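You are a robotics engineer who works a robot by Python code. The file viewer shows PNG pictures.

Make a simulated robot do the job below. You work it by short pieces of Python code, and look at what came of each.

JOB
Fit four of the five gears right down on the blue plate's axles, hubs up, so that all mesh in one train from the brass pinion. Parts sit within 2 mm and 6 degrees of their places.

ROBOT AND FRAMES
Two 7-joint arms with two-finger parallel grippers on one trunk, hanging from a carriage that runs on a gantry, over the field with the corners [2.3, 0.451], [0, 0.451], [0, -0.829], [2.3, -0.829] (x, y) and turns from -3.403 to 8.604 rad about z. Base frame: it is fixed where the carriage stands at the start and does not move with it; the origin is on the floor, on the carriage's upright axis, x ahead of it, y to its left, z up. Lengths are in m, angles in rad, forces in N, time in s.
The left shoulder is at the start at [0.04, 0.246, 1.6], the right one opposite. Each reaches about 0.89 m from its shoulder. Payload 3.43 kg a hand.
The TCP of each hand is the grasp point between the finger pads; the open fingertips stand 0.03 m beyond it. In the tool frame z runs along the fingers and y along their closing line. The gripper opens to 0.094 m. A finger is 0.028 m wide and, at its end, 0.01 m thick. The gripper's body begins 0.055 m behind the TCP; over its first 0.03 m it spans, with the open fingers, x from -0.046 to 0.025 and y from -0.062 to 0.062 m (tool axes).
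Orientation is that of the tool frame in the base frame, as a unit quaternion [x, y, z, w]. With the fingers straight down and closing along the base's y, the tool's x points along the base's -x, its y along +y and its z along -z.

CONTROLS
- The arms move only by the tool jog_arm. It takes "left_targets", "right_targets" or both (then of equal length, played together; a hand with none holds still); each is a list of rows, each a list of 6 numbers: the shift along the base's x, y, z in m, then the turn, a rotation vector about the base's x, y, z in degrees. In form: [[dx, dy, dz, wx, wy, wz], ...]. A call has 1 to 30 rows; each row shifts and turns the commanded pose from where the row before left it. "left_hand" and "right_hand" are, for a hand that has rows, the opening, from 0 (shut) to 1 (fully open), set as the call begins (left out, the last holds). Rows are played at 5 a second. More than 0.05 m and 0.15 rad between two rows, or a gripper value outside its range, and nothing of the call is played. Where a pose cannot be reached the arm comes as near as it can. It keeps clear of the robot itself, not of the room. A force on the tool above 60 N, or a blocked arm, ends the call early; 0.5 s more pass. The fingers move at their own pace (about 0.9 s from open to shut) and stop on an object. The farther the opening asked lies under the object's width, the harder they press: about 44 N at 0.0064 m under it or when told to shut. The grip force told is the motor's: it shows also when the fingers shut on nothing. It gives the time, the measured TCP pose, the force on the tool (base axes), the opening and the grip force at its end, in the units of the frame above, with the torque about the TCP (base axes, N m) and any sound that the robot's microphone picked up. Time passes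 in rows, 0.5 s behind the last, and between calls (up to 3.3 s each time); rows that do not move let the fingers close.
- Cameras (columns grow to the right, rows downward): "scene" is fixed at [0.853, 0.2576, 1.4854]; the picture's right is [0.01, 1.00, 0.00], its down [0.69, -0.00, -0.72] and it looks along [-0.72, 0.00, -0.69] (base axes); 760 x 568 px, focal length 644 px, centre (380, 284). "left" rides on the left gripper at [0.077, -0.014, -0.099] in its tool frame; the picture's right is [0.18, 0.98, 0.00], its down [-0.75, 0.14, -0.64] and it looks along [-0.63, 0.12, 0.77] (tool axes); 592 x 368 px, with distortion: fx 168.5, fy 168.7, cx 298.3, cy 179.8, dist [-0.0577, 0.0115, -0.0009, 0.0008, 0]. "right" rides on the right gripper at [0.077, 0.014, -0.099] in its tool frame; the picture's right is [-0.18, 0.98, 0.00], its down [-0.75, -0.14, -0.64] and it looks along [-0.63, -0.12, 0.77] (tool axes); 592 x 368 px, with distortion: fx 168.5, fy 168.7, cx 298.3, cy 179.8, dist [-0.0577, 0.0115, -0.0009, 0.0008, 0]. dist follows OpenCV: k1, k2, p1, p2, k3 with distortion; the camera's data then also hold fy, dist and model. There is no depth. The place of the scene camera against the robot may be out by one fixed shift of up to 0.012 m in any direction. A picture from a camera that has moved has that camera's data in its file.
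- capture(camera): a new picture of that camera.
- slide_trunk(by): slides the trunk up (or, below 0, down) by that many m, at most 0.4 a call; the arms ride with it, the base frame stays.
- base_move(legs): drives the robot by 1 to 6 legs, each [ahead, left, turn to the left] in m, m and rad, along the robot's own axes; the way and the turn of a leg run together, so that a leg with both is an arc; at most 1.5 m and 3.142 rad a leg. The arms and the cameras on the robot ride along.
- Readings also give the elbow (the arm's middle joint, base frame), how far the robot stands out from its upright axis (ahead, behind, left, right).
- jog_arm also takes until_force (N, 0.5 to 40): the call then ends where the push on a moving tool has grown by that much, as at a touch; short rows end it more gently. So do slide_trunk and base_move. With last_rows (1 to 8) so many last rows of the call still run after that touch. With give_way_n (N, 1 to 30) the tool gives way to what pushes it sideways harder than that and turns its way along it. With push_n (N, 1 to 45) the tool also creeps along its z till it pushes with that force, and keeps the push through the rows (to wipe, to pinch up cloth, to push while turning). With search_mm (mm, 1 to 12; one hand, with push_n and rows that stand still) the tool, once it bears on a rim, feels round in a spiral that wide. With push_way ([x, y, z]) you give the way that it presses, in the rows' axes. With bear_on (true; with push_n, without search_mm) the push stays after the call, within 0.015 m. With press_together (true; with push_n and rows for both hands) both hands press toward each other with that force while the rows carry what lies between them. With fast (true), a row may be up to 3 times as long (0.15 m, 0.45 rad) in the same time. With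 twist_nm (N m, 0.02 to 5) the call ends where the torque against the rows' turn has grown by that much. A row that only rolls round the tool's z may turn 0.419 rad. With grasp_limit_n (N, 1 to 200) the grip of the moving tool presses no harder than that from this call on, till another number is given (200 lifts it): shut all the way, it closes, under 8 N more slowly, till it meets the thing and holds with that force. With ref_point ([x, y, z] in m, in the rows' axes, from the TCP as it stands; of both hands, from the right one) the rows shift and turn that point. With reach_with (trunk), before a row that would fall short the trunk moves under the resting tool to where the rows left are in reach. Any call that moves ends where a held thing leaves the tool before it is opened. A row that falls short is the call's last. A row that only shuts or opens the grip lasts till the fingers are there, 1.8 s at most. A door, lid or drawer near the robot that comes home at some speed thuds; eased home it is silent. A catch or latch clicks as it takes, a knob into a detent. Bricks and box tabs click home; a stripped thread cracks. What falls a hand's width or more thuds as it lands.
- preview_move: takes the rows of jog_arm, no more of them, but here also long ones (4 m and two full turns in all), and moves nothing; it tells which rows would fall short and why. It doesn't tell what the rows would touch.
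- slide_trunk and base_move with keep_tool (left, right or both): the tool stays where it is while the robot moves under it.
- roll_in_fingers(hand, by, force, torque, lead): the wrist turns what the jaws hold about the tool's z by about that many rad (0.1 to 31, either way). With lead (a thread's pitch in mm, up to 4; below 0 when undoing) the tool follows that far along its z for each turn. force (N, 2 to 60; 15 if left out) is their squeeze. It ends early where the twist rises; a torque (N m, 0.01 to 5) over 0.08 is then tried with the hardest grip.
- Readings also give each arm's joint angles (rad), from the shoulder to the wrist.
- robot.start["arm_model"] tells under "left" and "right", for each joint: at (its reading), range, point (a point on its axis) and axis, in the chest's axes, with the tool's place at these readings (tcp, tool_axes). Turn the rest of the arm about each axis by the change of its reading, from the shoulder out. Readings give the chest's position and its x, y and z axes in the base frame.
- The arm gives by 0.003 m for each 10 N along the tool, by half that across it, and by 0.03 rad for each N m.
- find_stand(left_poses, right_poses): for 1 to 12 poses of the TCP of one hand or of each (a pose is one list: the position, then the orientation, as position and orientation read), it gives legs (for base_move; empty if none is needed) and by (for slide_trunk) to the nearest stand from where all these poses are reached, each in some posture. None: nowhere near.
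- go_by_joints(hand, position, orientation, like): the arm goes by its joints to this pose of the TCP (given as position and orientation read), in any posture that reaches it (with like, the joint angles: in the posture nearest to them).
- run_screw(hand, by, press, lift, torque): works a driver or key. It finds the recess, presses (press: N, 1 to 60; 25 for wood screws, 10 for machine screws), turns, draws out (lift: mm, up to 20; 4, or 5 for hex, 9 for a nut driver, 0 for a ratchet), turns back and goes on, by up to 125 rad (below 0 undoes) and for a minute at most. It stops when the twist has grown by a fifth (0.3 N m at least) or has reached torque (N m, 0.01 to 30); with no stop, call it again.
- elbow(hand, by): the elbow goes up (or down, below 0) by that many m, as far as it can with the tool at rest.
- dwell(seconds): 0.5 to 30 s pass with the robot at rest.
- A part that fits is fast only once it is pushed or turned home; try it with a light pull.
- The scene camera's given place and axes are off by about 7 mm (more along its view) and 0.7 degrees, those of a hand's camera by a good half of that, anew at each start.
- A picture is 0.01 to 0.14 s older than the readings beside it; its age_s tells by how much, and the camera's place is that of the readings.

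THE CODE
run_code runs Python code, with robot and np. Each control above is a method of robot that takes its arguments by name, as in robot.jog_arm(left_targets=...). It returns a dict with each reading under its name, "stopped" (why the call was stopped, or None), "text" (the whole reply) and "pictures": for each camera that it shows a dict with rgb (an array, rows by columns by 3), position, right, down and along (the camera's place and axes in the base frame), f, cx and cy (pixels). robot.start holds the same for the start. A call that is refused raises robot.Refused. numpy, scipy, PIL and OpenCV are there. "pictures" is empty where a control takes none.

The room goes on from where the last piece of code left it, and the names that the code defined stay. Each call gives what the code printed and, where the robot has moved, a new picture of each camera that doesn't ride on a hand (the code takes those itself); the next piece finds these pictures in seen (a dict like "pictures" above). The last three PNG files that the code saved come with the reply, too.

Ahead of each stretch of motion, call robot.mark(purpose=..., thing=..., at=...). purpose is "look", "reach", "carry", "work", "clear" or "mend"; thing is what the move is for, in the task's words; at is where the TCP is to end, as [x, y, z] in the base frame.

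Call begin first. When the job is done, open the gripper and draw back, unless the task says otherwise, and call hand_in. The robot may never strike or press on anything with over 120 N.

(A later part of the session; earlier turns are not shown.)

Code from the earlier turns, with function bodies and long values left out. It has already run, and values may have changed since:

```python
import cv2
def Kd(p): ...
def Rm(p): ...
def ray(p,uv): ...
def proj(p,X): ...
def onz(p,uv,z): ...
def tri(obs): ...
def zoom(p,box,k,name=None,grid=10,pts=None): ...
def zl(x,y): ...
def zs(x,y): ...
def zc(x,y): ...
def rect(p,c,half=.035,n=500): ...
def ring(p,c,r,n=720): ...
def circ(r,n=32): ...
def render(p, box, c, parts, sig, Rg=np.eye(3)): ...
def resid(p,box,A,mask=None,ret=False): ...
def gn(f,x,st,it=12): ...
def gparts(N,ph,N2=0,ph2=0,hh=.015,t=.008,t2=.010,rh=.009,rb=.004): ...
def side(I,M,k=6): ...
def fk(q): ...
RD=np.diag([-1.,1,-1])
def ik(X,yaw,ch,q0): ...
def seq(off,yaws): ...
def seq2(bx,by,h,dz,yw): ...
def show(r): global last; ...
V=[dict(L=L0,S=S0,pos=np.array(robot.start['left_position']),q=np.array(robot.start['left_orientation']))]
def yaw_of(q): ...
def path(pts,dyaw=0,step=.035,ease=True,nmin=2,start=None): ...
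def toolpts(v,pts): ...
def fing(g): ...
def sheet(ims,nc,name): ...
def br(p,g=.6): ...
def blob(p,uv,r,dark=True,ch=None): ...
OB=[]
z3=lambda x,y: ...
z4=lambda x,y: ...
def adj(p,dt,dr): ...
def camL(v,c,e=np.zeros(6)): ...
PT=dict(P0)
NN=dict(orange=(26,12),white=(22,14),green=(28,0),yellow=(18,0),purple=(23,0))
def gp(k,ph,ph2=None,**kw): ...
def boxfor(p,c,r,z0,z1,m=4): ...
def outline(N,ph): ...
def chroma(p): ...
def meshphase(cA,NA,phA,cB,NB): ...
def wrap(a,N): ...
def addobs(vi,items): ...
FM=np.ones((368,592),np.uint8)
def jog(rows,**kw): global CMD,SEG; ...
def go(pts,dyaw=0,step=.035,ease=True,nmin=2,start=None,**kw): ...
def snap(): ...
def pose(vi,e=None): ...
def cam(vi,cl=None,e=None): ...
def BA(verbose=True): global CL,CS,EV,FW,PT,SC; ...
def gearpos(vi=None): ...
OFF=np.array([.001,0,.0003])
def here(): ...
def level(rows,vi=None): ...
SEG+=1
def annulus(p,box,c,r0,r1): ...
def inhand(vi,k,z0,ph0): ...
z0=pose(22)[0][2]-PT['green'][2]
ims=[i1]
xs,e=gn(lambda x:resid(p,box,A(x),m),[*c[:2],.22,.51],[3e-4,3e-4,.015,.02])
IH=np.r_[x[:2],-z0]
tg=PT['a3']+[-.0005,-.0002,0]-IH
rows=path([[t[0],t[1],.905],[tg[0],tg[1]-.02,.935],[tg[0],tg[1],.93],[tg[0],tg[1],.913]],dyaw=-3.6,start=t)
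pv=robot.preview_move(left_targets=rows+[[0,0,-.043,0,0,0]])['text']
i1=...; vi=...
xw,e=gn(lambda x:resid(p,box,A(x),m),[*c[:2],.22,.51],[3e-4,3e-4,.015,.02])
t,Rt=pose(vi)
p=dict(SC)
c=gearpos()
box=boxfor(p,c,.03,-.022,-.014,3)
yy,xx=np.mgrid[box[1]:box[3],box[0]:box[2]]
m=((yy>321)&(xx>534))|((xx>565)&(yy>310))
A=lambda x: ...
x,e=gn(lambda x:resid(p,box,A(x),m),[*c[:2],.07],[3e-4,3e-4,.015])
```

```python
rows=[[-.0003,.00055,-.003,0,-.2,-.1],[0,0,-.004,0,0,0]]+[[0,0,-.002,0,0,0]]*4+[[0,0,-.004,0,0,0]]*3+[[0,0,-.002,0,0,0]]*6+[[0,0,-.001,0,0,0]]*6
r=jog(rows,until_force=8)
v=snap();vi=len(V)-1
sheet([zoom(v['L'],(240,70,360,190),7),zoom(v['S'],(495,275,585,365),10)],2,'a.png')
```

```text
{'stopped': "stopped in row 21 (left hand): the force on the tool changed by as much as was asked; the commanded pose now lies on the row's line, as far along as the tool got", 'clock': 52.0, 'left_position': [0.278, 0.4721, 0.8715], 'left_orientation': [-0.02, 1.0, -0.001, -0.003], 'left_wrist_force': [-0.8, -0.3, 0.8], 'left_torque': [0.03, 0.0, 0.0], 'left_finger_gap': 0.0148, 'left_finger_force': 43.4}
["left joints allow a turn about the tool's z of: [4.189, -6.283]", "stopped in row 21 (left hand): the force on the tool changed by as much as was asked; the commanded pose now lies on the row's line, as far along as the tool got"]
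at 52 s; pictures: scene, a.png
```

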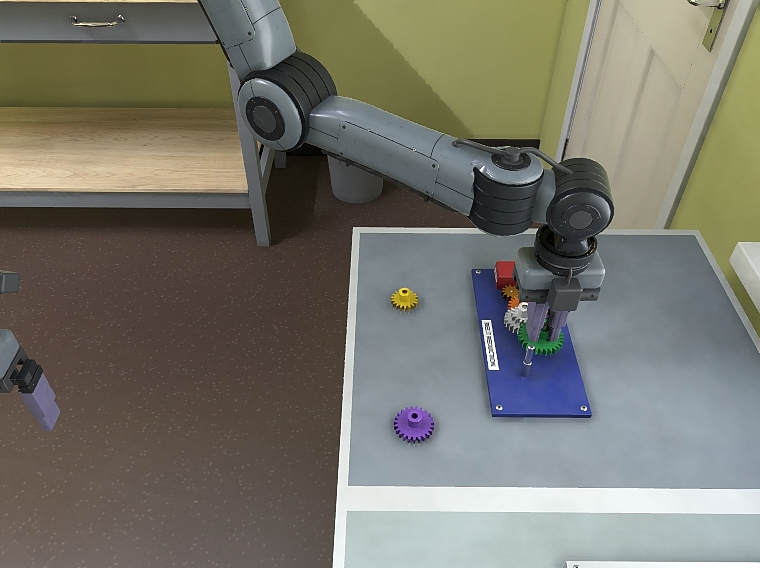

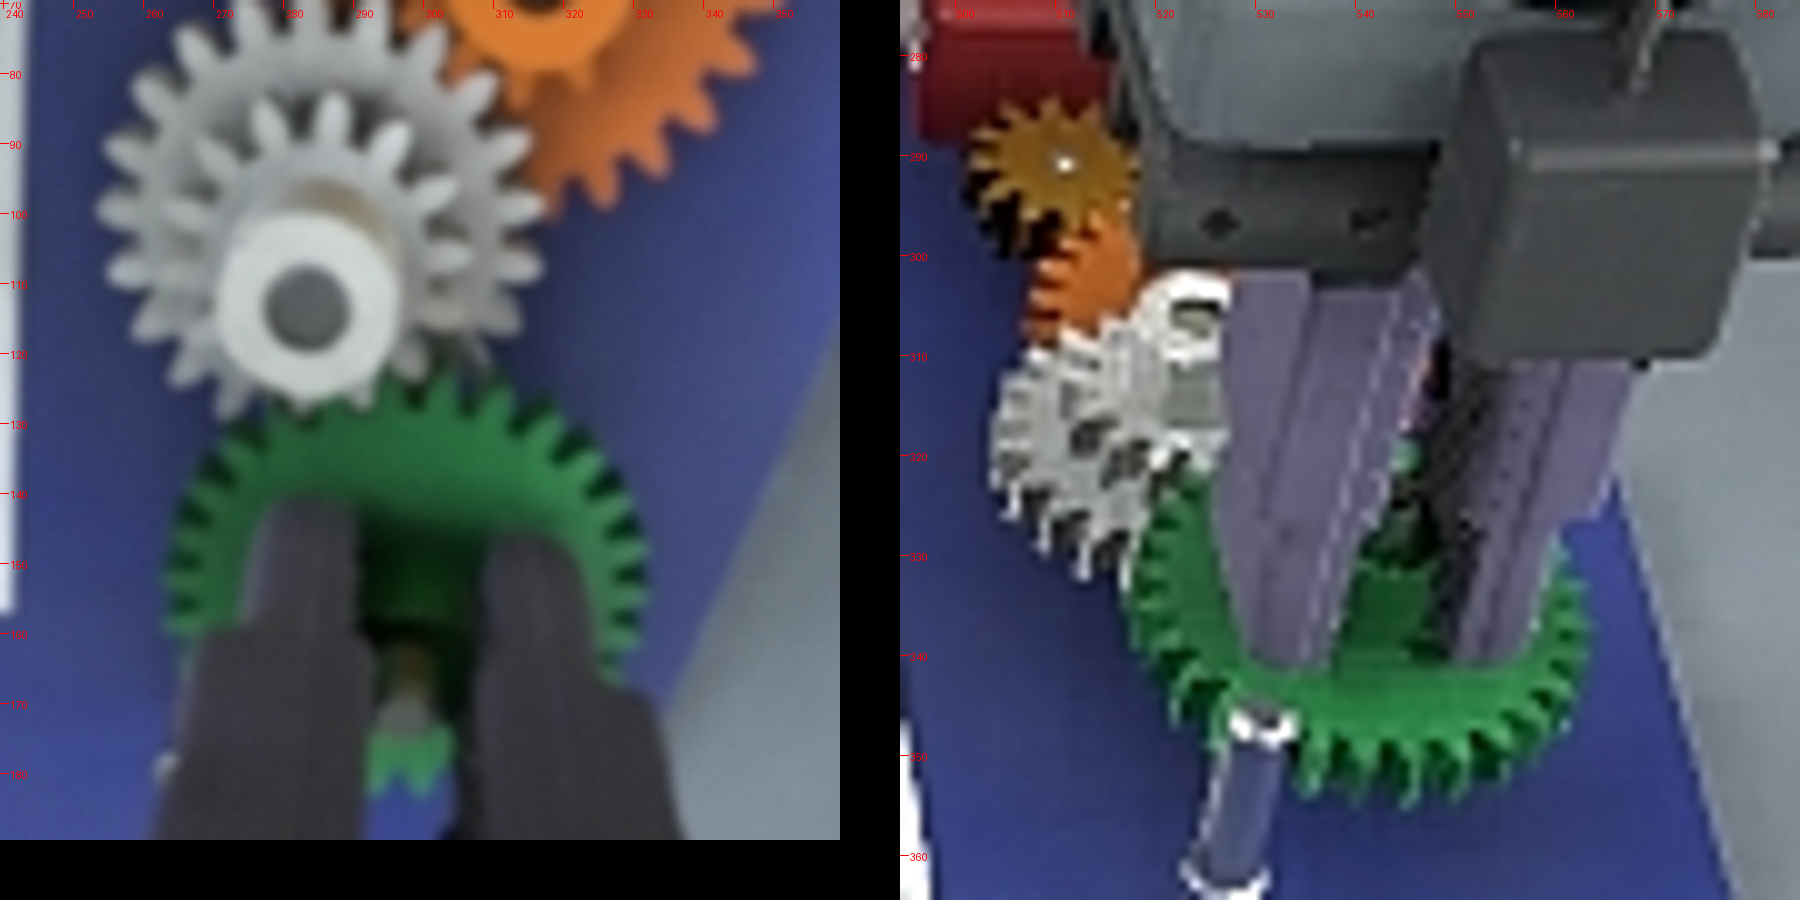

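```python
addobs(vi,[('a1t',7.5,0),('purple',4,1)]);BA();print(np.round((gearpos()-PT['a3'])*1e3,2))
t=pose(vi)[0];CMD=t-OFF;V[vi]['cmd']=CMD.copy();SEG+=1
robot.mark(purpose='clear',thing='green gear',at=[0.277,0.4715,0.91])
r=jog([[0]*6],left_hand=.4)
v=snap()
robot.mark(purpose='reach',thing='yellow gear',at=[0.1785,0.2937,0.839])
rows=path([[t[0],t[1],.925],[.1787,.2937,.905],[.1787,.2937,.87]],start=t)
pv=robot.preview_move(left_targets=rows+[[0,0,-.032,0,0,0]])['text'];print(pv)
if r['left_finger_gap']>.03 and pv.startswith('every'):
    r=jog(rows);v2=snap();vi=len(V)-1
    sheet([zoom(v['L'],(240,80,360,200),7),zoom(v2['L'],(240,80,360,200),7),zoom(v2['L'],(330,60,540,270),4),zoom(v2['S'],(490,280,574,364),10)],2,'a.png')
```

```text
a1t [316.6  63.6] [-0.54  2.14]
purple [149.1 201. ] [-0.01  1.16]
rms 0.6380686134582546 CL [-1.1  1.   6.5 -0.1  3.4  5.2] CS [-6.7  2.3 -4.5  2.7 -2.9 11.1] FW [13.8  0.6 29.7]
{'a1': [208.9, 468.2, 841.1], 'a1t': [208.6, 468.1, 842.8], 'a2': [239.7, 453.9, 851.1], 'a3': [277.6, 471.7, 861.2], 'a4': [317.5, 448.5, 861.1], 'green': [266.9, 303.9, 820.7], 'orange': [495.4, 361.2, 830.9], 'pin': [175.7, 449.1, 821.4], 'purple': [394.4, 300.9, 820.9], 's1': [120.1, 407.7, 807.9], 's3': [371.2, 408.5, 807.9], 's4': [371.8, 514.5, 807.9], 'white': [86.5, 324.9, 830.9], 'yellow': [178.2, 293.7, 820.7]}
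out ('S', 'pin') [ 0.13 -1.  ]
[38.24, 34.05, 41.86, 46.17]
view 25 [277.3  471.59 871.44] [-0.16  0.31  2.34] minus cmd [1.41 0.43 2.76]
[-0.11  0.02 -7.67]
{'stopped': None, 'clock': 52.7, 'left_position': [0.2756, 0.4719, 0.8725], 'left_orientation': [-0.02, 1.0, -0.001, -0.003], 'left_wrist_force': [-0.4, 0.0, 0.1], 'left_torque': [0.01, 0.02, -0.02], 'left_finger_gap': 0.0377, 'left_finger_force': 0.1}
['left_mean force: [0.58, -0.69, 0.36]', 'right_mean force: [0.08, 0.11, -0.11]', "left joints allow a turn about the tool's z of: [4.189, -6.283]"]
every row is in reach
{'stopped': None, 'clock': 55.4, 'left_position': [0.1775, 0.2939, 0.8698], 'left_orientation': [-0.02, 1.0, -0.001, -0.003], 'left_wrist_force': [-0.1, 0.3, -1.5], 'left_torque': [0.0, -0.01, 0.01], 'left_finger_gap': 0.0377, 'left_finger_force': 0.0}
["left joints allow a turn about the tool's z of: [0.0, -5.061]"]
at 55 s; pictures: scene, a.png
```

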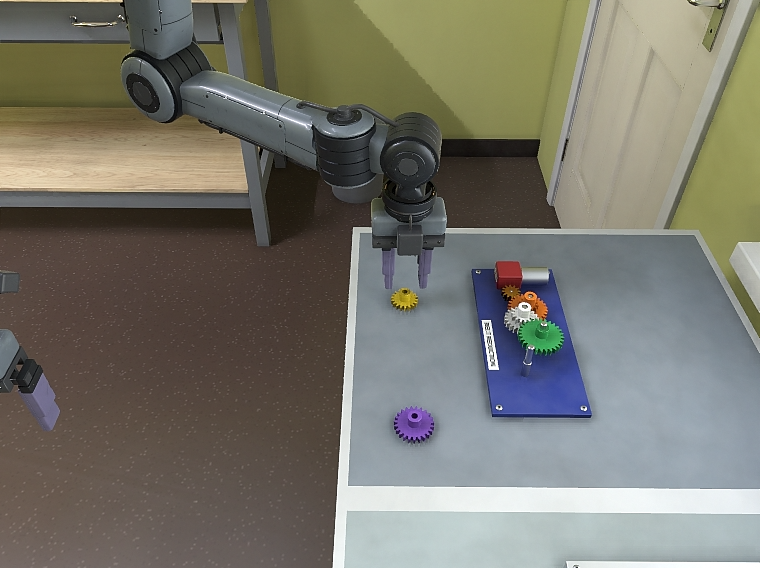

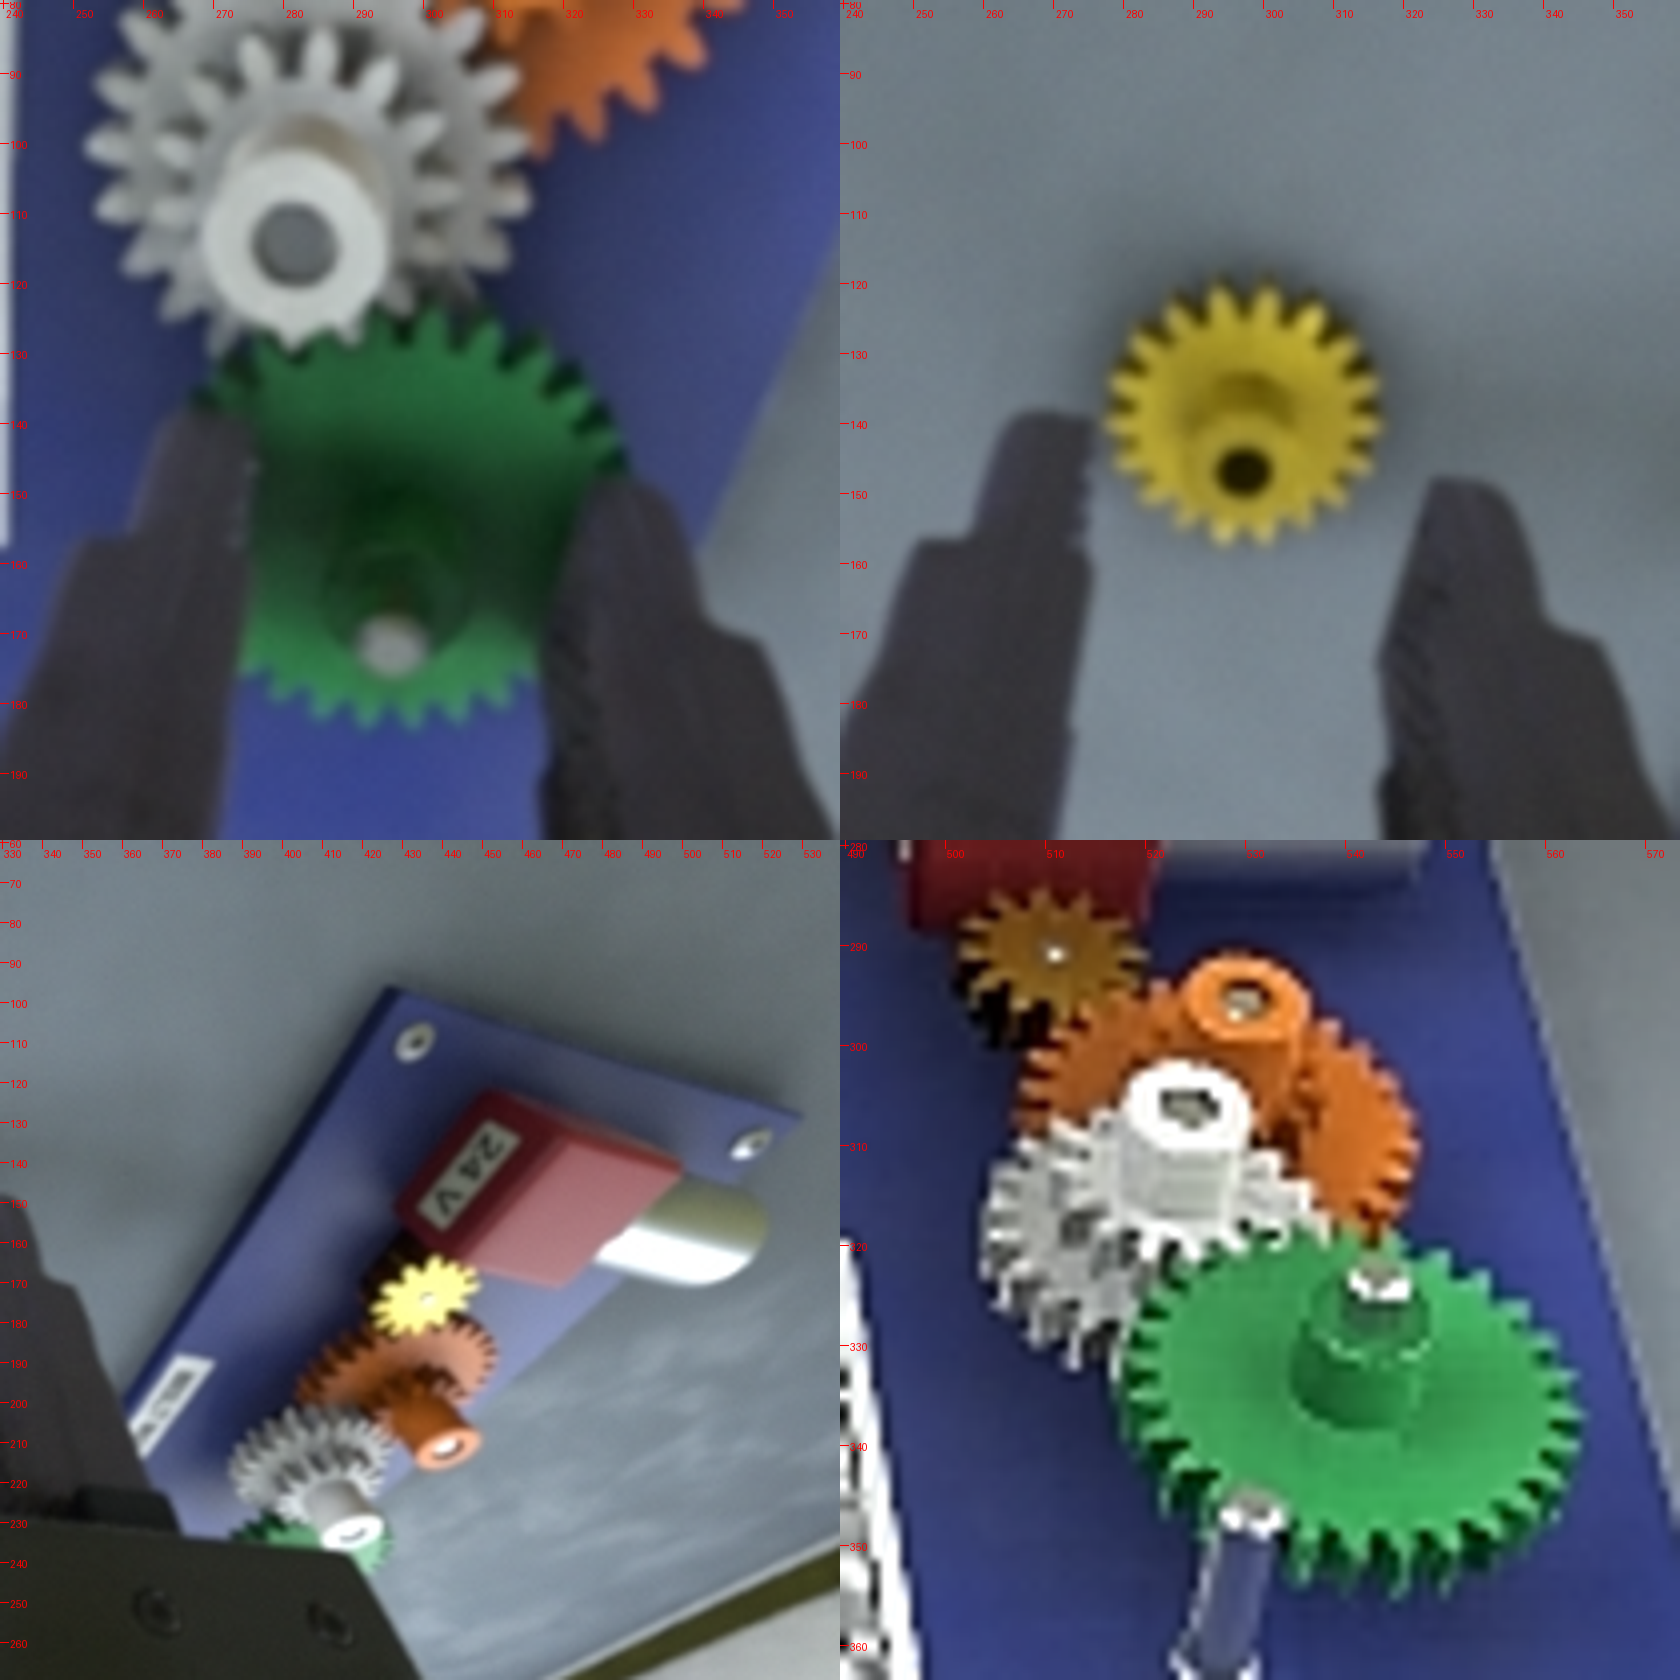

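```python
addobs(26,[('a1t',7.5,0),('purple',4,1)])
addobs(vi,[('yellow',6.5,1),('s1',7,0),('a1t',4.5,0)]);BA()
t=pose(vi)[0];g=PT['yellow']
if np.linalg.norm((t-g)[:2])<.003:
  r=go([[g[0]+.0005,g[1],g[2]+.0183]],step=.012,until_force=5,start=t)
  if not r['stopped']:
    v=snap()
    r=jog([[0]*6],left_hand=0)
    v2=snap();vi=len(V)-1
    addobs(vi-1,[('yellow',7.5,1),('s1',7,0)]);BA()
    z0=pose(vi-1)[0][2]-PT['yellow'][2]
    x,i1=inhand(vi,'yellow',z0,(0,0))
    sheet([zoom(v['L'],(255,110,345,200),7),zoom(v2['L'],(255,110,345,200),7),i1],3,'a.png')
    p=dict(SC);p['rgb']=V[vi]['S']['rgb'];c=PT['a3']-[0,0,.008];box=boxfor(p,c,.03,-.022,-.014,3)
    yy,xx=np.mgrid[box[1]:box[3],box[0]:box[2]];m=annulus(p,box,c-[0,0,.014],.022,.04)*(((xx>535)&(yy>324))|((xx<526)&(yy>334)))
    A=lambda x:render(p,box,np.r_[x[:2],c[2]],gp('green',x[2]),.4)
    xg,e=gn(lambda x:resid(p,box,A(x),m),[*c[:2],.07],[3e-4,3e-4,.015]);print(np.round((xg[:2]-c[:2])*1e3,2),np.degrees(xg[2]),e)
    print('need',np.degrees(meshphase(PT['a3'],28,xg[2],PT['a4'],18)))
```

```text
a1t [314.7  64.7] [0.53 1.62]
purple [148.5 201.2] [0.46 0.49]
yellow [297.2 147. ] [-0.59 -0.13]
s1 [432.8 110.5] [-0.33  0.03]
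a1t [440.8 211. ] [-0.61 -0.01]
rms 0.6314672781950411 CL [-1.   1.   6.5 -0.2  3.3  5.2] CS [-6.7  2.2 -4.5  2.8 -2.9 11. ] FW [13.8  0.6 29.7]
{'a1': [208.8, 468.2, 841.1], 'a1t': [208.6, 468.1, 842.8], 'a2': [239.7, 453.8, 851.1], 'a3': [277.6, 471.7, 861.2], 'a4': [317.5, 448.4, 861.1], 'green': [266.9, 303.9, 820.7], 'orange': [495.4, 361.1, 831.0], 'pin': [175.7, 449.1, 821.4], 'purple': [394.3, 300.9, 820.9], 's1': [120.1, 407.8, 808.1], 's3': [371.1, 408.5, 808.1], 's4': [371.8, 514.4, 808.1], 'white': [86.5, 324.9, 831.0], 'yellow': [178.2, 293.7, 820.7]}
out ('S', 'pin') [ 0.13 -0.96]
[38.22, 34.05, 41.86, 46.17]
view 27 [178.02 293.92 870.09] [-0.05  0.34  2.34] minus cmd [0.32 0.22 0.39]
{'stopped': None, 'clock': 57.3, 'left_position': [0.18, 0.2938, 0.8387], 'left_orientation': [-0.02, 1.0, -0.001, -0.003], 'left_wrist_force': [-0.4, -0.2, -0.2], 'left_torque': [0.01, 0.01, 0.0], 'left_finger_gap': 0.0377, 'left_finger_force': 0.0}
["left joints allow a turn about the tool's z of: [0.0, -5.411]"]
{'stopped': None, 'clock': 58.0, 'left_position': [0.1799, 0.2939, 0.8389], 'left_orientation': [-0.02, 1.0, -0.001, -0.003], 'left_wrist_force': [0.9, -0.8, -0.2], 'left_torque': [-0.01, -0.03, 0.01], 'left_finger_gap': 0.0151, 'left_finger_force': 43.8}
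['left_mean force: [-0.22, 0.04, 0.13]', 'right_mean force: [0.08, -0.15, 0.02]', "left joints allow a turn about the tool's z of: [0.0, -5.411]"]
yellow [298.3 164.3] [-0.61  0.86]
s1 [458.3 122.1] [-2.35  1.76]
rms 0.634462181543923 CL [-1.   0.9  6.6 -0.6  2.9  4.9] CS [-6.8  2.1 -4.4  3.1 -3.2 11.2] FW [13.8  0.6 29.7]
{'a1': [208.9, 468.2, 841.1], 'a1t': [208.6, 468.1, 842.8], 'a2': [239.8, 453.8, 851.1], 'a3': [277.6, 471.7, 861.2], 'a4': [317.5, 448.5, 861.1], 'green': [267.0, 303.9, 820.7], 'orange': [495.5, 361.2, 830.9], 'pin': [175.8, 449.1, 821.4], 'purple': [394.5, 301.0, 820.9], 's1': [120.4, 407.7, 807.9], 's3': [371.2, 408.6, 807.9], 's4': [371.8, 514.5, 807.9], 'white': [86.6, 324.9, 830.9], 'yellow': [178.3, 293.7, 820.6]}
out ('S', 'pin') [ 0.12 -0.99]
[38.23, 34.05, 41.86, 46.17]
view 29 [179.55 293.4  839.39] [-0.14  0.33  2.27] minus cmd [ 1.19 -0.04  0.81]
yellow in hand mm [-0.17  0.  ] phase 0.0 rms 4.02 bore [ -1.02   0.11 -18.8 ]
[-0.71  0.49] 3.794930651495194 7.49527536803743
need 6.868700505894023
at 58 s; pictures: scene, a.png
```

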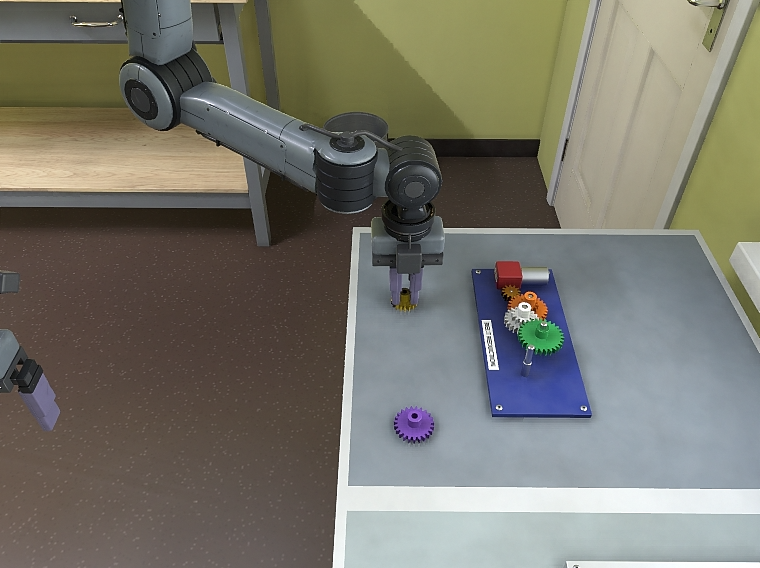

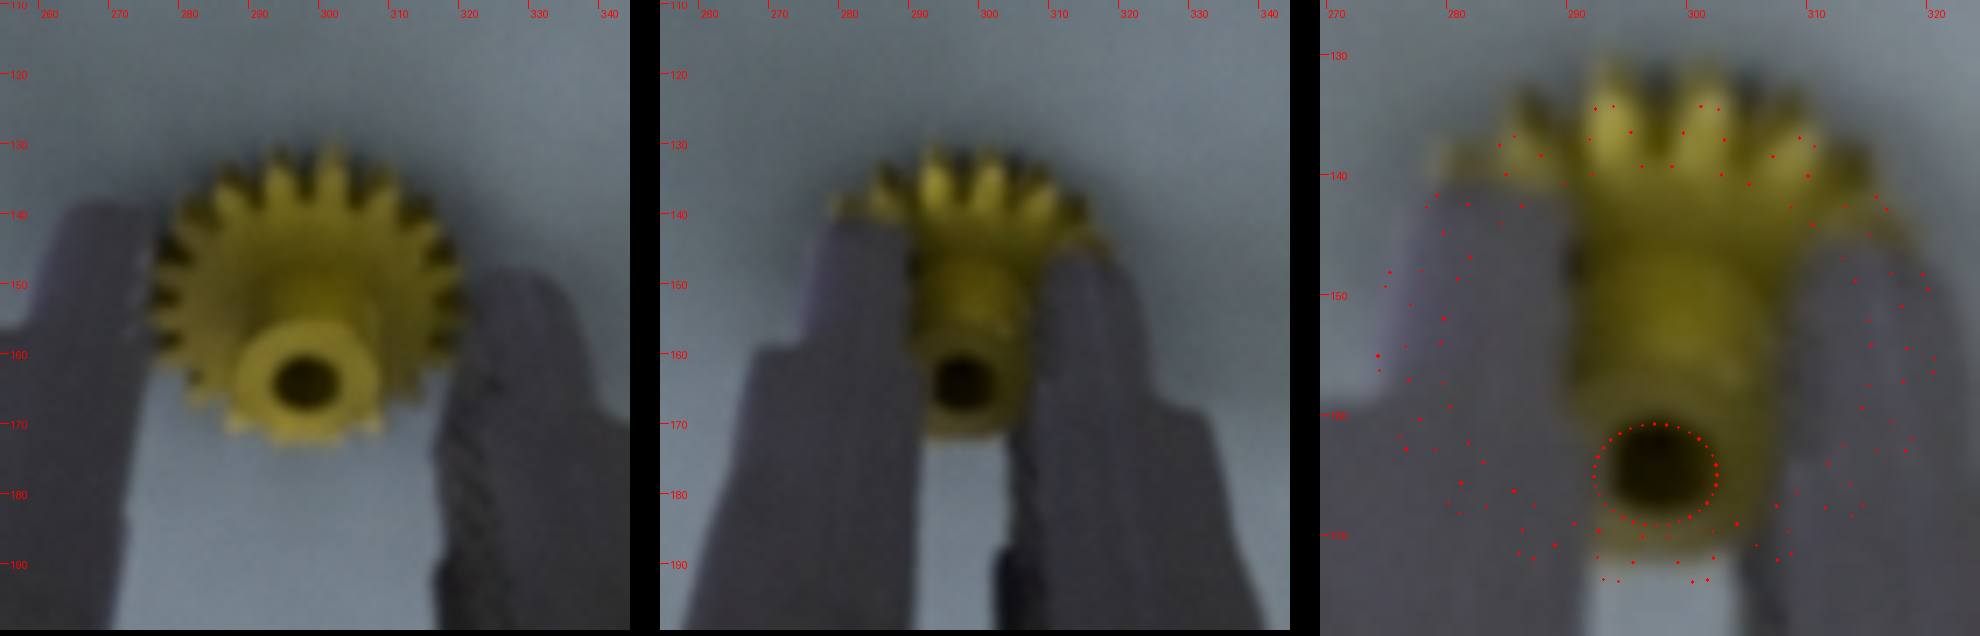

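```python
IH=np.array([-.0005,.00008,-z0]);t=pose(vi)[0]
tg=PT['a4']+[-.0003,-.00015,0]-IH
robot.mark(purpose='carry',thing='yellow gear',at=[float(tg[0]),float(tg[1]),0.872])
rows=path([[t[0],t[1],.905],[tg[0]-.014,tg[1]-.015,.935],[tg[0],tg[1],.93],[tg[0],tg[1],.9135]],dyaw=4.6,start=t)
pv=robot.preview_move(left_targets=rows+[[0,0,-.043,0,0,0]])['text'];print(pv)
if pv.startswith('every'):
    r=jog(rows);v=snap();vi=len(V)-1
    for w,rr in((24,7.5),(25,9.5),(26,9.5),(vi,9.5)): addobs(w,[('a2t',rr,1)])
    addobs(vi,[('a1t',7,0),('a3',7,0),('purple',4.5,1)]);BA()
    x,i1=inhand(vi,'yellow',z0,(0,0))
    t,Rt=pose(vi);print(np.round((t+Rt.as_matrix()@RD@(IH-[0,0,.022])-PT['a4'])*1e3,2))
    sheet([zoom(v['L'],(220,10,400,190),5),zoom(v['S'],(490,295,580,385),10)],2,'a.png')
    p=dict(SC);p['rgb']=V[vi]['S']['rgb'];c=gearpos();box=boxfor(p,c,.02,-.022,-.014,3);u=proj(p,c-[0,0,.014])[0]
    yy,xx=np.mgrid[box[1]:box[3],box[0]:box[2]];m=(yy>u[1]+4)
    A=lambda x:render(p,box,np.r_[x[:2],c[2]],gp('yellow',x[2]),.4)
    xs,e=gn(lambda x:resid(p,box,A(x),m),[*c[:2],.12],[3e-4,3e-4,.015]);print('scene',np.round((xs[:2]-c[:2])*1e3,2),np.degrees(xs[2]),e)
    p=cam(vi);c=PT['a3']-[0,0,.008];box=boxfor(p,c,.03,-.022,-.014,3)
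    yy,xx=np.mgrid[box[1]:box[3],box[0]:box[2]];m=annulus(p,box,c-[0,0,.014],.022,.035)*(yy>proj(p,c-[0,0,.014])[0,1]-10)
    A=lambda x:render(p,box,np.r_[x[:2],c[2]],gp('green',x[2]),.85)
    xg,e=gn(lambda x:resid(p,box,A(x),m),[*c[:2],.07],[3e-4,3e-4,.015]);print('green',np.round((xg[:2]-c[:2])*1e3,2),np.degrees(xg[2]),e)
    print('need',np.degrees(meshphase(PT['a3'],28,xg[2],PT['a4'],18)))
```

```text
every row is in reach
{'stopped': None, 'clock': 60.7, 'left_position': [0.3176, 0.4485, 0.9143], 'left_orientation': [-0.057, 0.998, 0.001, -0.001], 'left_wrist_force': [-0.1, 0.6, 0.4], 'left_torque': [0.02, 0.0, 0.0], 'left_finger_gap': 0.0151, 'left_finger_force': 43.6}
["left joints allow a turn about the tool's z of: [3.316, -5.061]"]
a2t [287.5  98.3] [ 0.37 -0.73]
a2t [283.3 113.9] [-0.62  1.64]
a2t [281.5 114.8] [0.26 1.04]
a2t [334.8  52.5] [-0.03 -0.01]
a1t [368.5   9.4] [-0.44  0.81]
a3 [336.7 112.7] [-0.73 -0.11]
purple [171.8 153.7] [0.42 0.08]
rms 0.6344215630899224 CL [-1.   1.   6.5 -0.4  3.   5.2] CS [-6.7  2.  -4.6  3.2 -2.9 11.2] FW [13.8  0.7 29.7]
{'a1': [208.9, 468.2, 841.1], 'a1t': [208.7, 468.1, 842.8], 'a2': [239.8, 453.8, 851.2], 'a2t': [239.4, 453.8, 853.7], 'a3': [277.6, 471.4, 861.3], 'a4': [317.5, 448.4, 861.2], 'green': [267.0, 303.9, 820.7], 'orange': [495.5, 361.1, 830.9], 'pin': [175.8, 449.2, 821.3], 'purple': [394.5, 300.9, 820.9], 's1': [120.3, 407.8, 808.0], 's3': [371.2, 408.5, 808.0], 's4': [371.8, 514.4, 808.0], 'white': [86.6, 324.9, 830.9], 'yellow': [178.2, 293.7, 820.6]}
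out ('S', 'pin') [ 0.18 -0.95]
[38.22, 34.09, 41.73, 46.1]
view 30 [316.77 448.29 913.49] [0.04 0.16 6.44] minus cmd [0.24 0.01 0.8 ]
yellow in hand mm [-1.02 -0.27] phase -0.9 rms 5.15 bore [ -1.01   0.23 -18.8 ]
[-1.38 -0.04 11.48]
scene [-1.16  0.33] 4.490210902928035 19.02940109736278
green [-0.13  0.17] 4.057526080281753 2.70453906193926
need 6.990349009472055
at 61 s; pictures: scene, a.png
```

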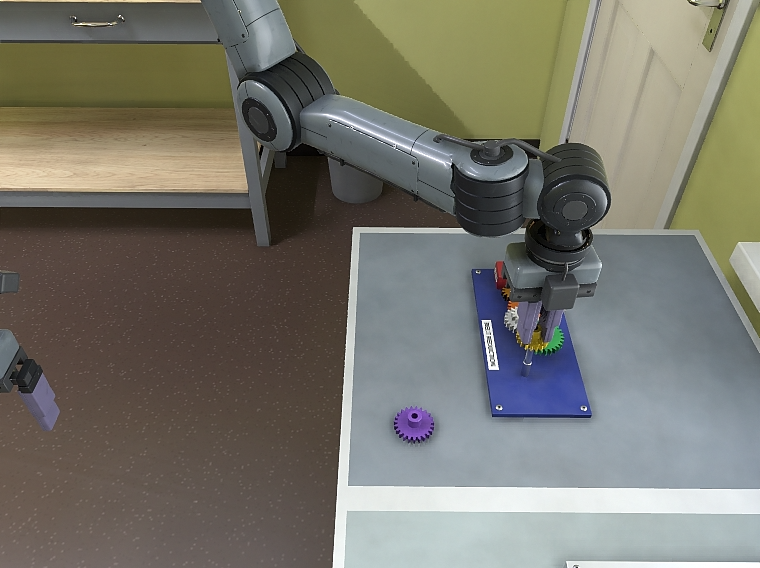

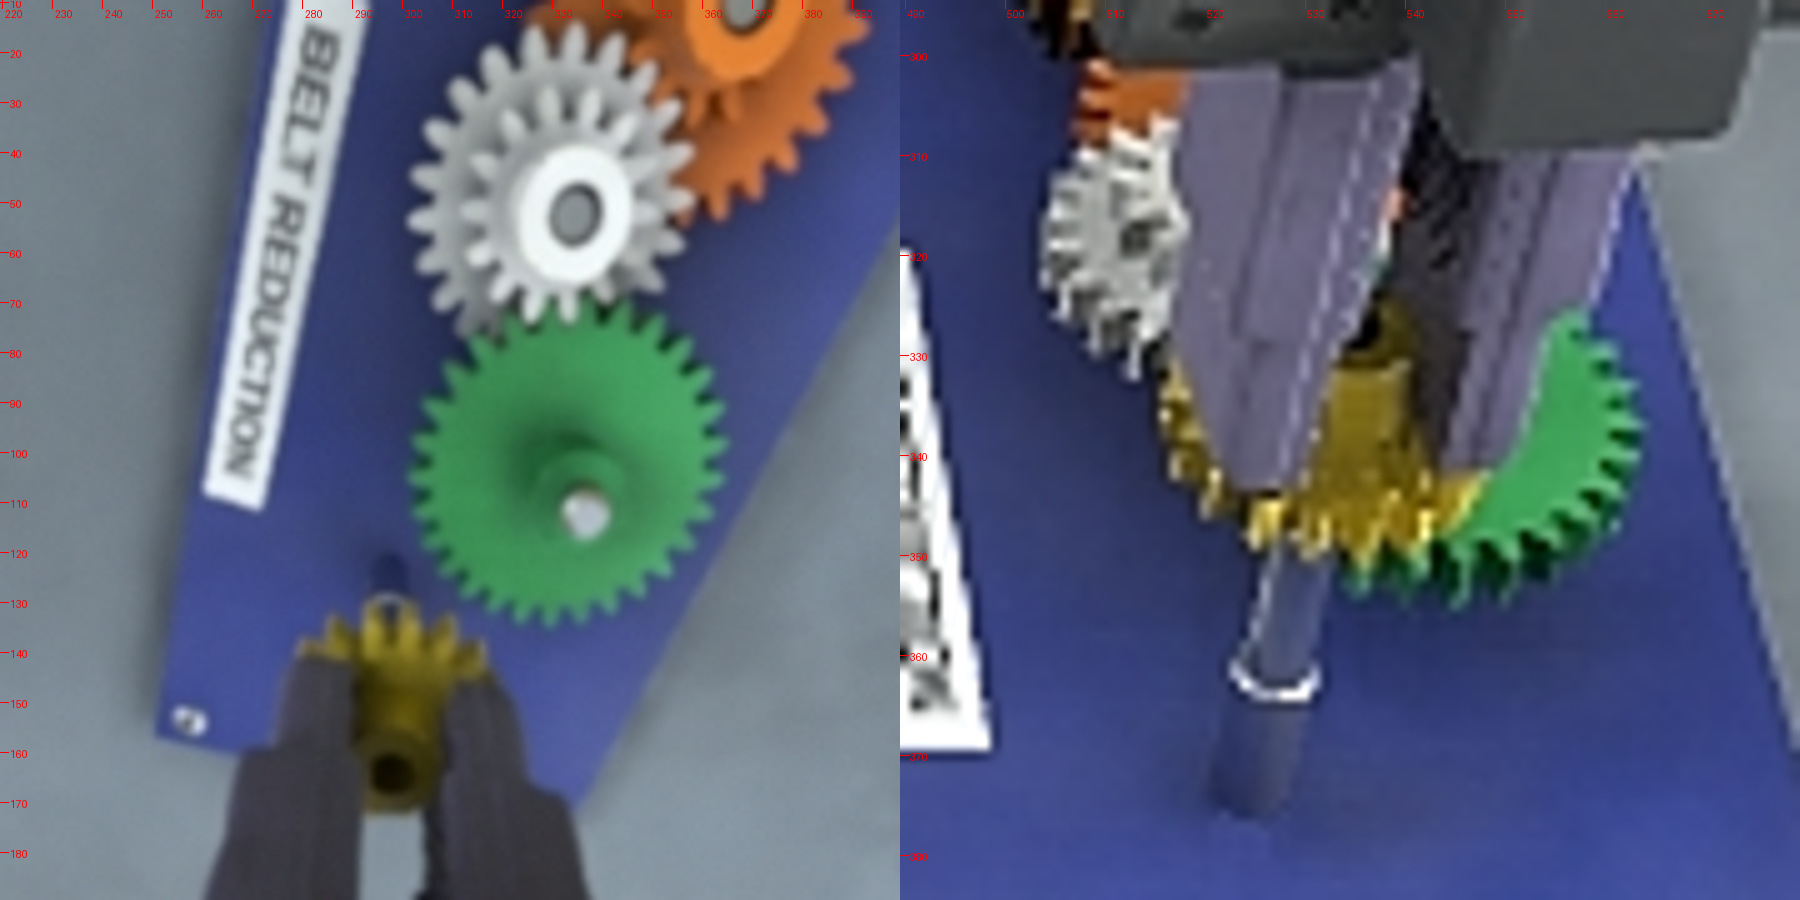

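```python
rows=[[.0012,0,-.003,0,0,.9],[0,0,-.004,0,0,0]]+[[0,0,-.002,0,0,0]]*4+[[0,0,-.004,0,0,0]]*3+[[0,0,-.002,0,0,0]]*6+[[0,0,-.001,0,0,0]]*6
r=jog(rows,until_force=8)
v=snap();vi=len(V)-1
sheet([zoom(v['L'],(255,75,375,195),7),zoom(v['S'],(490,300,580,390),10)],2,'a.png')
```

```text
{'stopped': "stopped in row 21 (left hand): the force on the tool changed by as much as was asked; the commanded pose now lies on the row's line, as far along as the tool got", 'clock': 65.5, 'left_position': [0.3179, 0.4486, 0.8726], 'left_orientation': [-0.065, 0.998, 0.001, -0.001], 'left_wrist_force': [-1.1, 0.4, 0.1], 'left_torque': [-0.04, 0.0, 0.01], 'left_finger_gap': 0.0151, 'left_finger_force': 44.0}
["left joints allow a turn about the tool's z of: [4.189, -6.283]", "stopped in row 21 (left hand): the force on the tool changed by as much as was asked; the commanded pose now lies on the row's line, as far along as the tool got"]
at 65 s; pictures: scene, a.png
```

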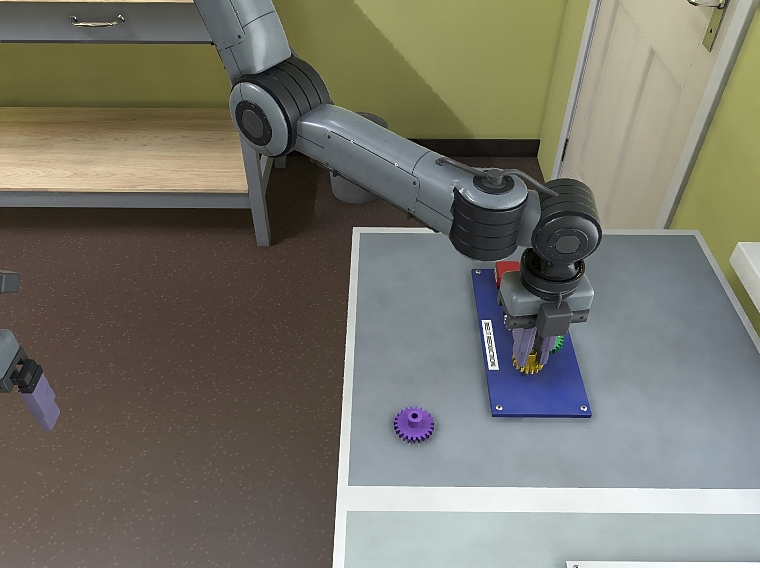

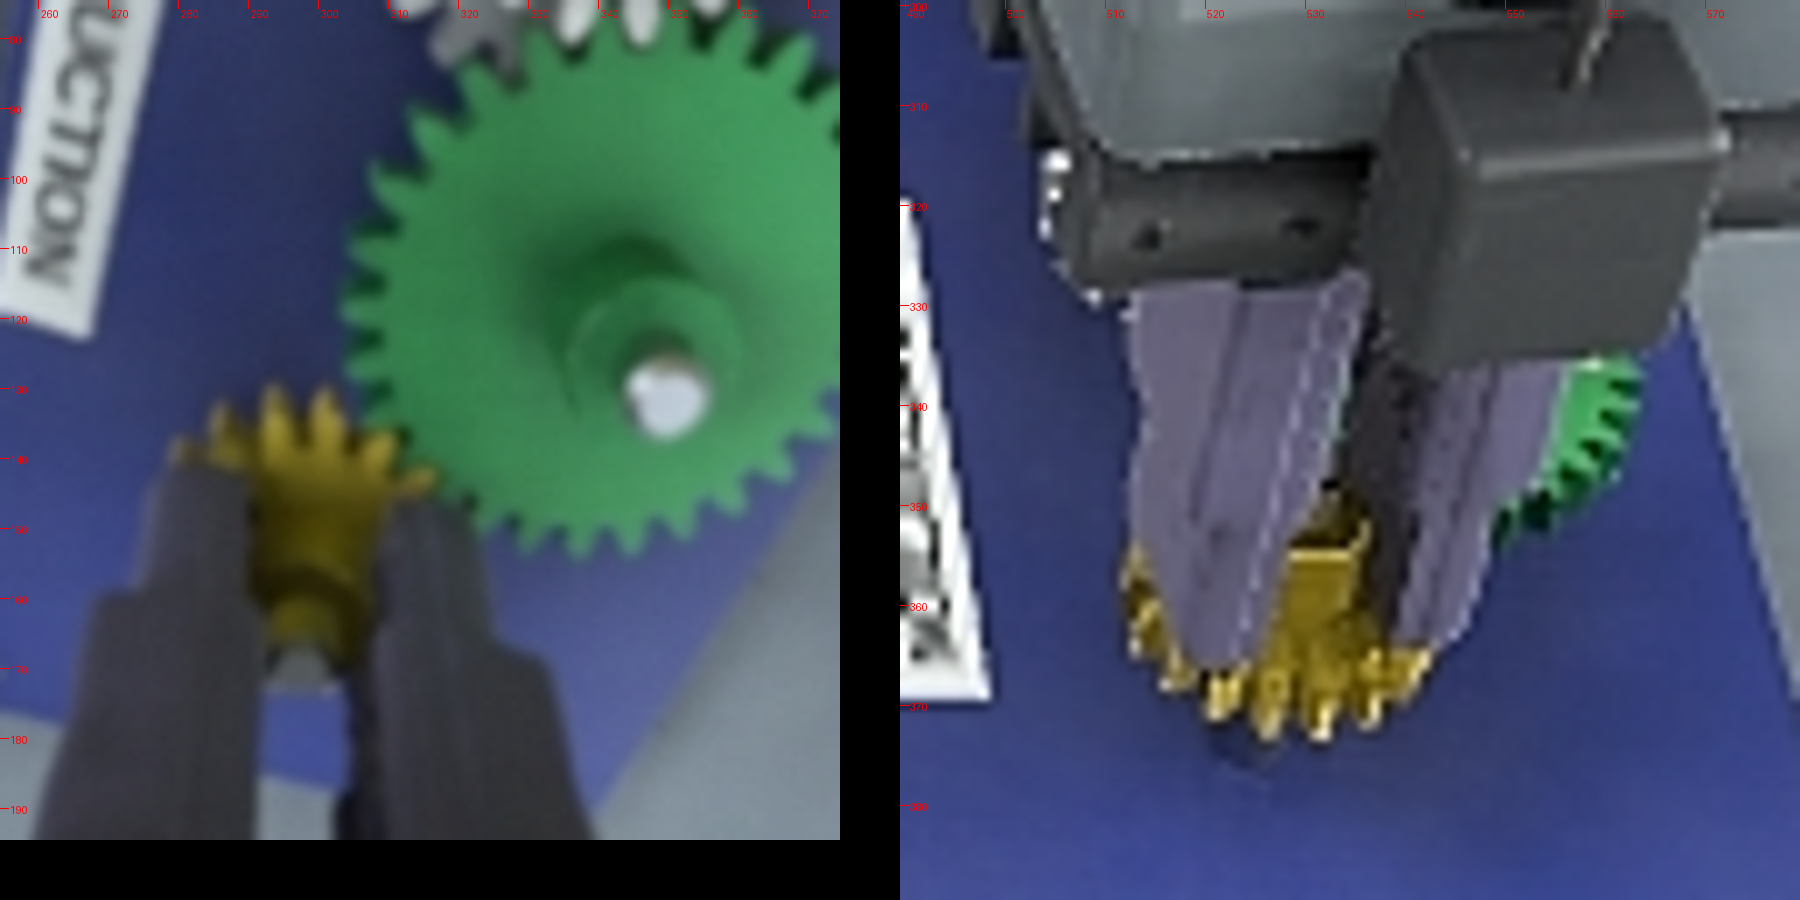

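```python
robot.mark(purpose='clear',thing='yellow gear',at=[0.30,0.33,0.97])
r=jog([[0]*6],left_hand=.4);v=snap()
t=np.array([.318,.4484,.8724])
if r['left_finger_gap']>.03:
    r=go([[t[0],t[1],.935],[.30,.33,.97]],start=t);v2=snap();vi=len(V)-1
    sheet([zoom(v['L'],(260,0,410,200),6),zoom(v2['S'],(485,270,580,390),10)],2,'a.png')
    zoom(v2['L'],(340,10,490,170),7,'b.png')
    addobs(vi,[('a1t',5,0),('a3',6,0),('a4',5.5,0),('pin',4,0)]);BA()
    # heights of the wheels, each held on its axle's line
    for k,a,zt,ph in(('orange','a1',.8428,(.16,.197)),('white','a2',.853,(.23,.516)),('green','a3',.853,(.07,0)),('yellow','a4',.853,(.12,0))):
        out=[]
        for p,sg in((dict(SC,rgb=v2['S']['rgb']),.4),(cam(vi),.85)):
            H=.032 if NN[k][1] else .022;c=np.r_[PT[a][:2],zt];rr=NN[k][0]*.001+.002;box=boxfor(p,c,rr,-H,-H+.008,2);m=annulus(p,box,c-[0,0,H-.008],.0001,rr+.001)
            A=lambda x:render(p,box,np.r_[c[:2],x[0]],gp(k,x[1],ph[1]),sg)
            x,e=gn(lambda x:resid(p,box,A(x),m),[zt,ph[0]],[4e-4,.015]);out.append((round(float(x[0]-H)*1e3,1),round(float(np.degrees(x[1])),1)))
        print(k,'underside z, phase',out)
```

```text
{'stopped': None, 'clock': 66.5, 'left_position': [0.3179, 0.4487, 0.8726], 'left_orientation': [-0.065, 0.998, 0.001, -0.001], 'left_wrist_force': [-0.3, -0.3, 0.1], 'left_torque': [-0.02, 0.01, -0.01], 'left_finger_gap': 0.038, 'left_finger_force': 0.1}
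['left_mean force: [-0.44, 0.0, 0.24]', 'right_mean force: [0.02, -0.08, -0.02]', "left joints allow a turn about the tool's z of: [4.189, -6.283]"]
{'stopped': None, 'clock': 68.2, 'left_position': [0.3008, 0.331, 0.9702], 'left_orientation': [-0.066, 0.998, 0.002, -0.001], 'left_wrist_force': [0.2, -0.3, -0.5], 'left_torque': [0.02, -0.01, -0.01], 'left_finger_gap': 0.038, 'left_finger_force': 0.1}
["left joints allow a turn about the tool's z of: [2.618, -0.175]"]
a1t [431.6  81.2] [-0.94  0.18]
a3 [403.7 139.5] [-0.76  0.09]
a4 [372.3 159. ] [-0.74 -0.03]
pin [428.5  41.5] [-0.94  0.18]
rms 0.6306637555980275 CL [-1.   1.   6.5 -0.5  3.1  5.2] CS [-6.7  1.9 -4.6  3.3 -2.9 11.2] FW [13.8  0.7 29.7]
{'a1': [208.9, 468.2, 841.1], 'a1t': [208.7, 468.1, 842.7], 'a2': [239.8, 453.8, 851.2], 'a2t': [239.4, 453.8, 853.7], 'a3': [277.6, 471.4, 861.3], 'a4': [317.5, 448.4, 861.2], 'green': [267.0, 303.9, 820.6], 'orange': [495.5, 361.1, 830.9], 'pin': [175.8, 449.2, 821.3], 'purple': [394.6, 300.9, 820.8], 's1': [120.3, 407.8, 808.0], 's3': [371.2, 408.5, 808.0], 's4': [371.8, 514.4, 808.0], 'white': [86.6, 324.9, 830.9], 'yellow': [178.2, 293.7, 820.6]}
out ('S', 'pin') [ 0.18 -0.94]
[38.21, 34.09, 41.74, 46.08]
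view 33 [300.45 330.37 970.5 ] [0.26 0.11 7.47] minus cmd [0.72 0.49 5.2 ]
orange underside z, phase [(812.2, 9.2), (810.6, 9.1)]
white underside z, phase [(821.6, 12.8), (821.4, 14.0)]
green underside z, phase [(831.9, 4.3), (829.9, 2.9)]
yellow underside z, phase [(832.1, 7.1), (830.7, 6.6)]
at 68 s; pictures: scene, a.png, b.png
```

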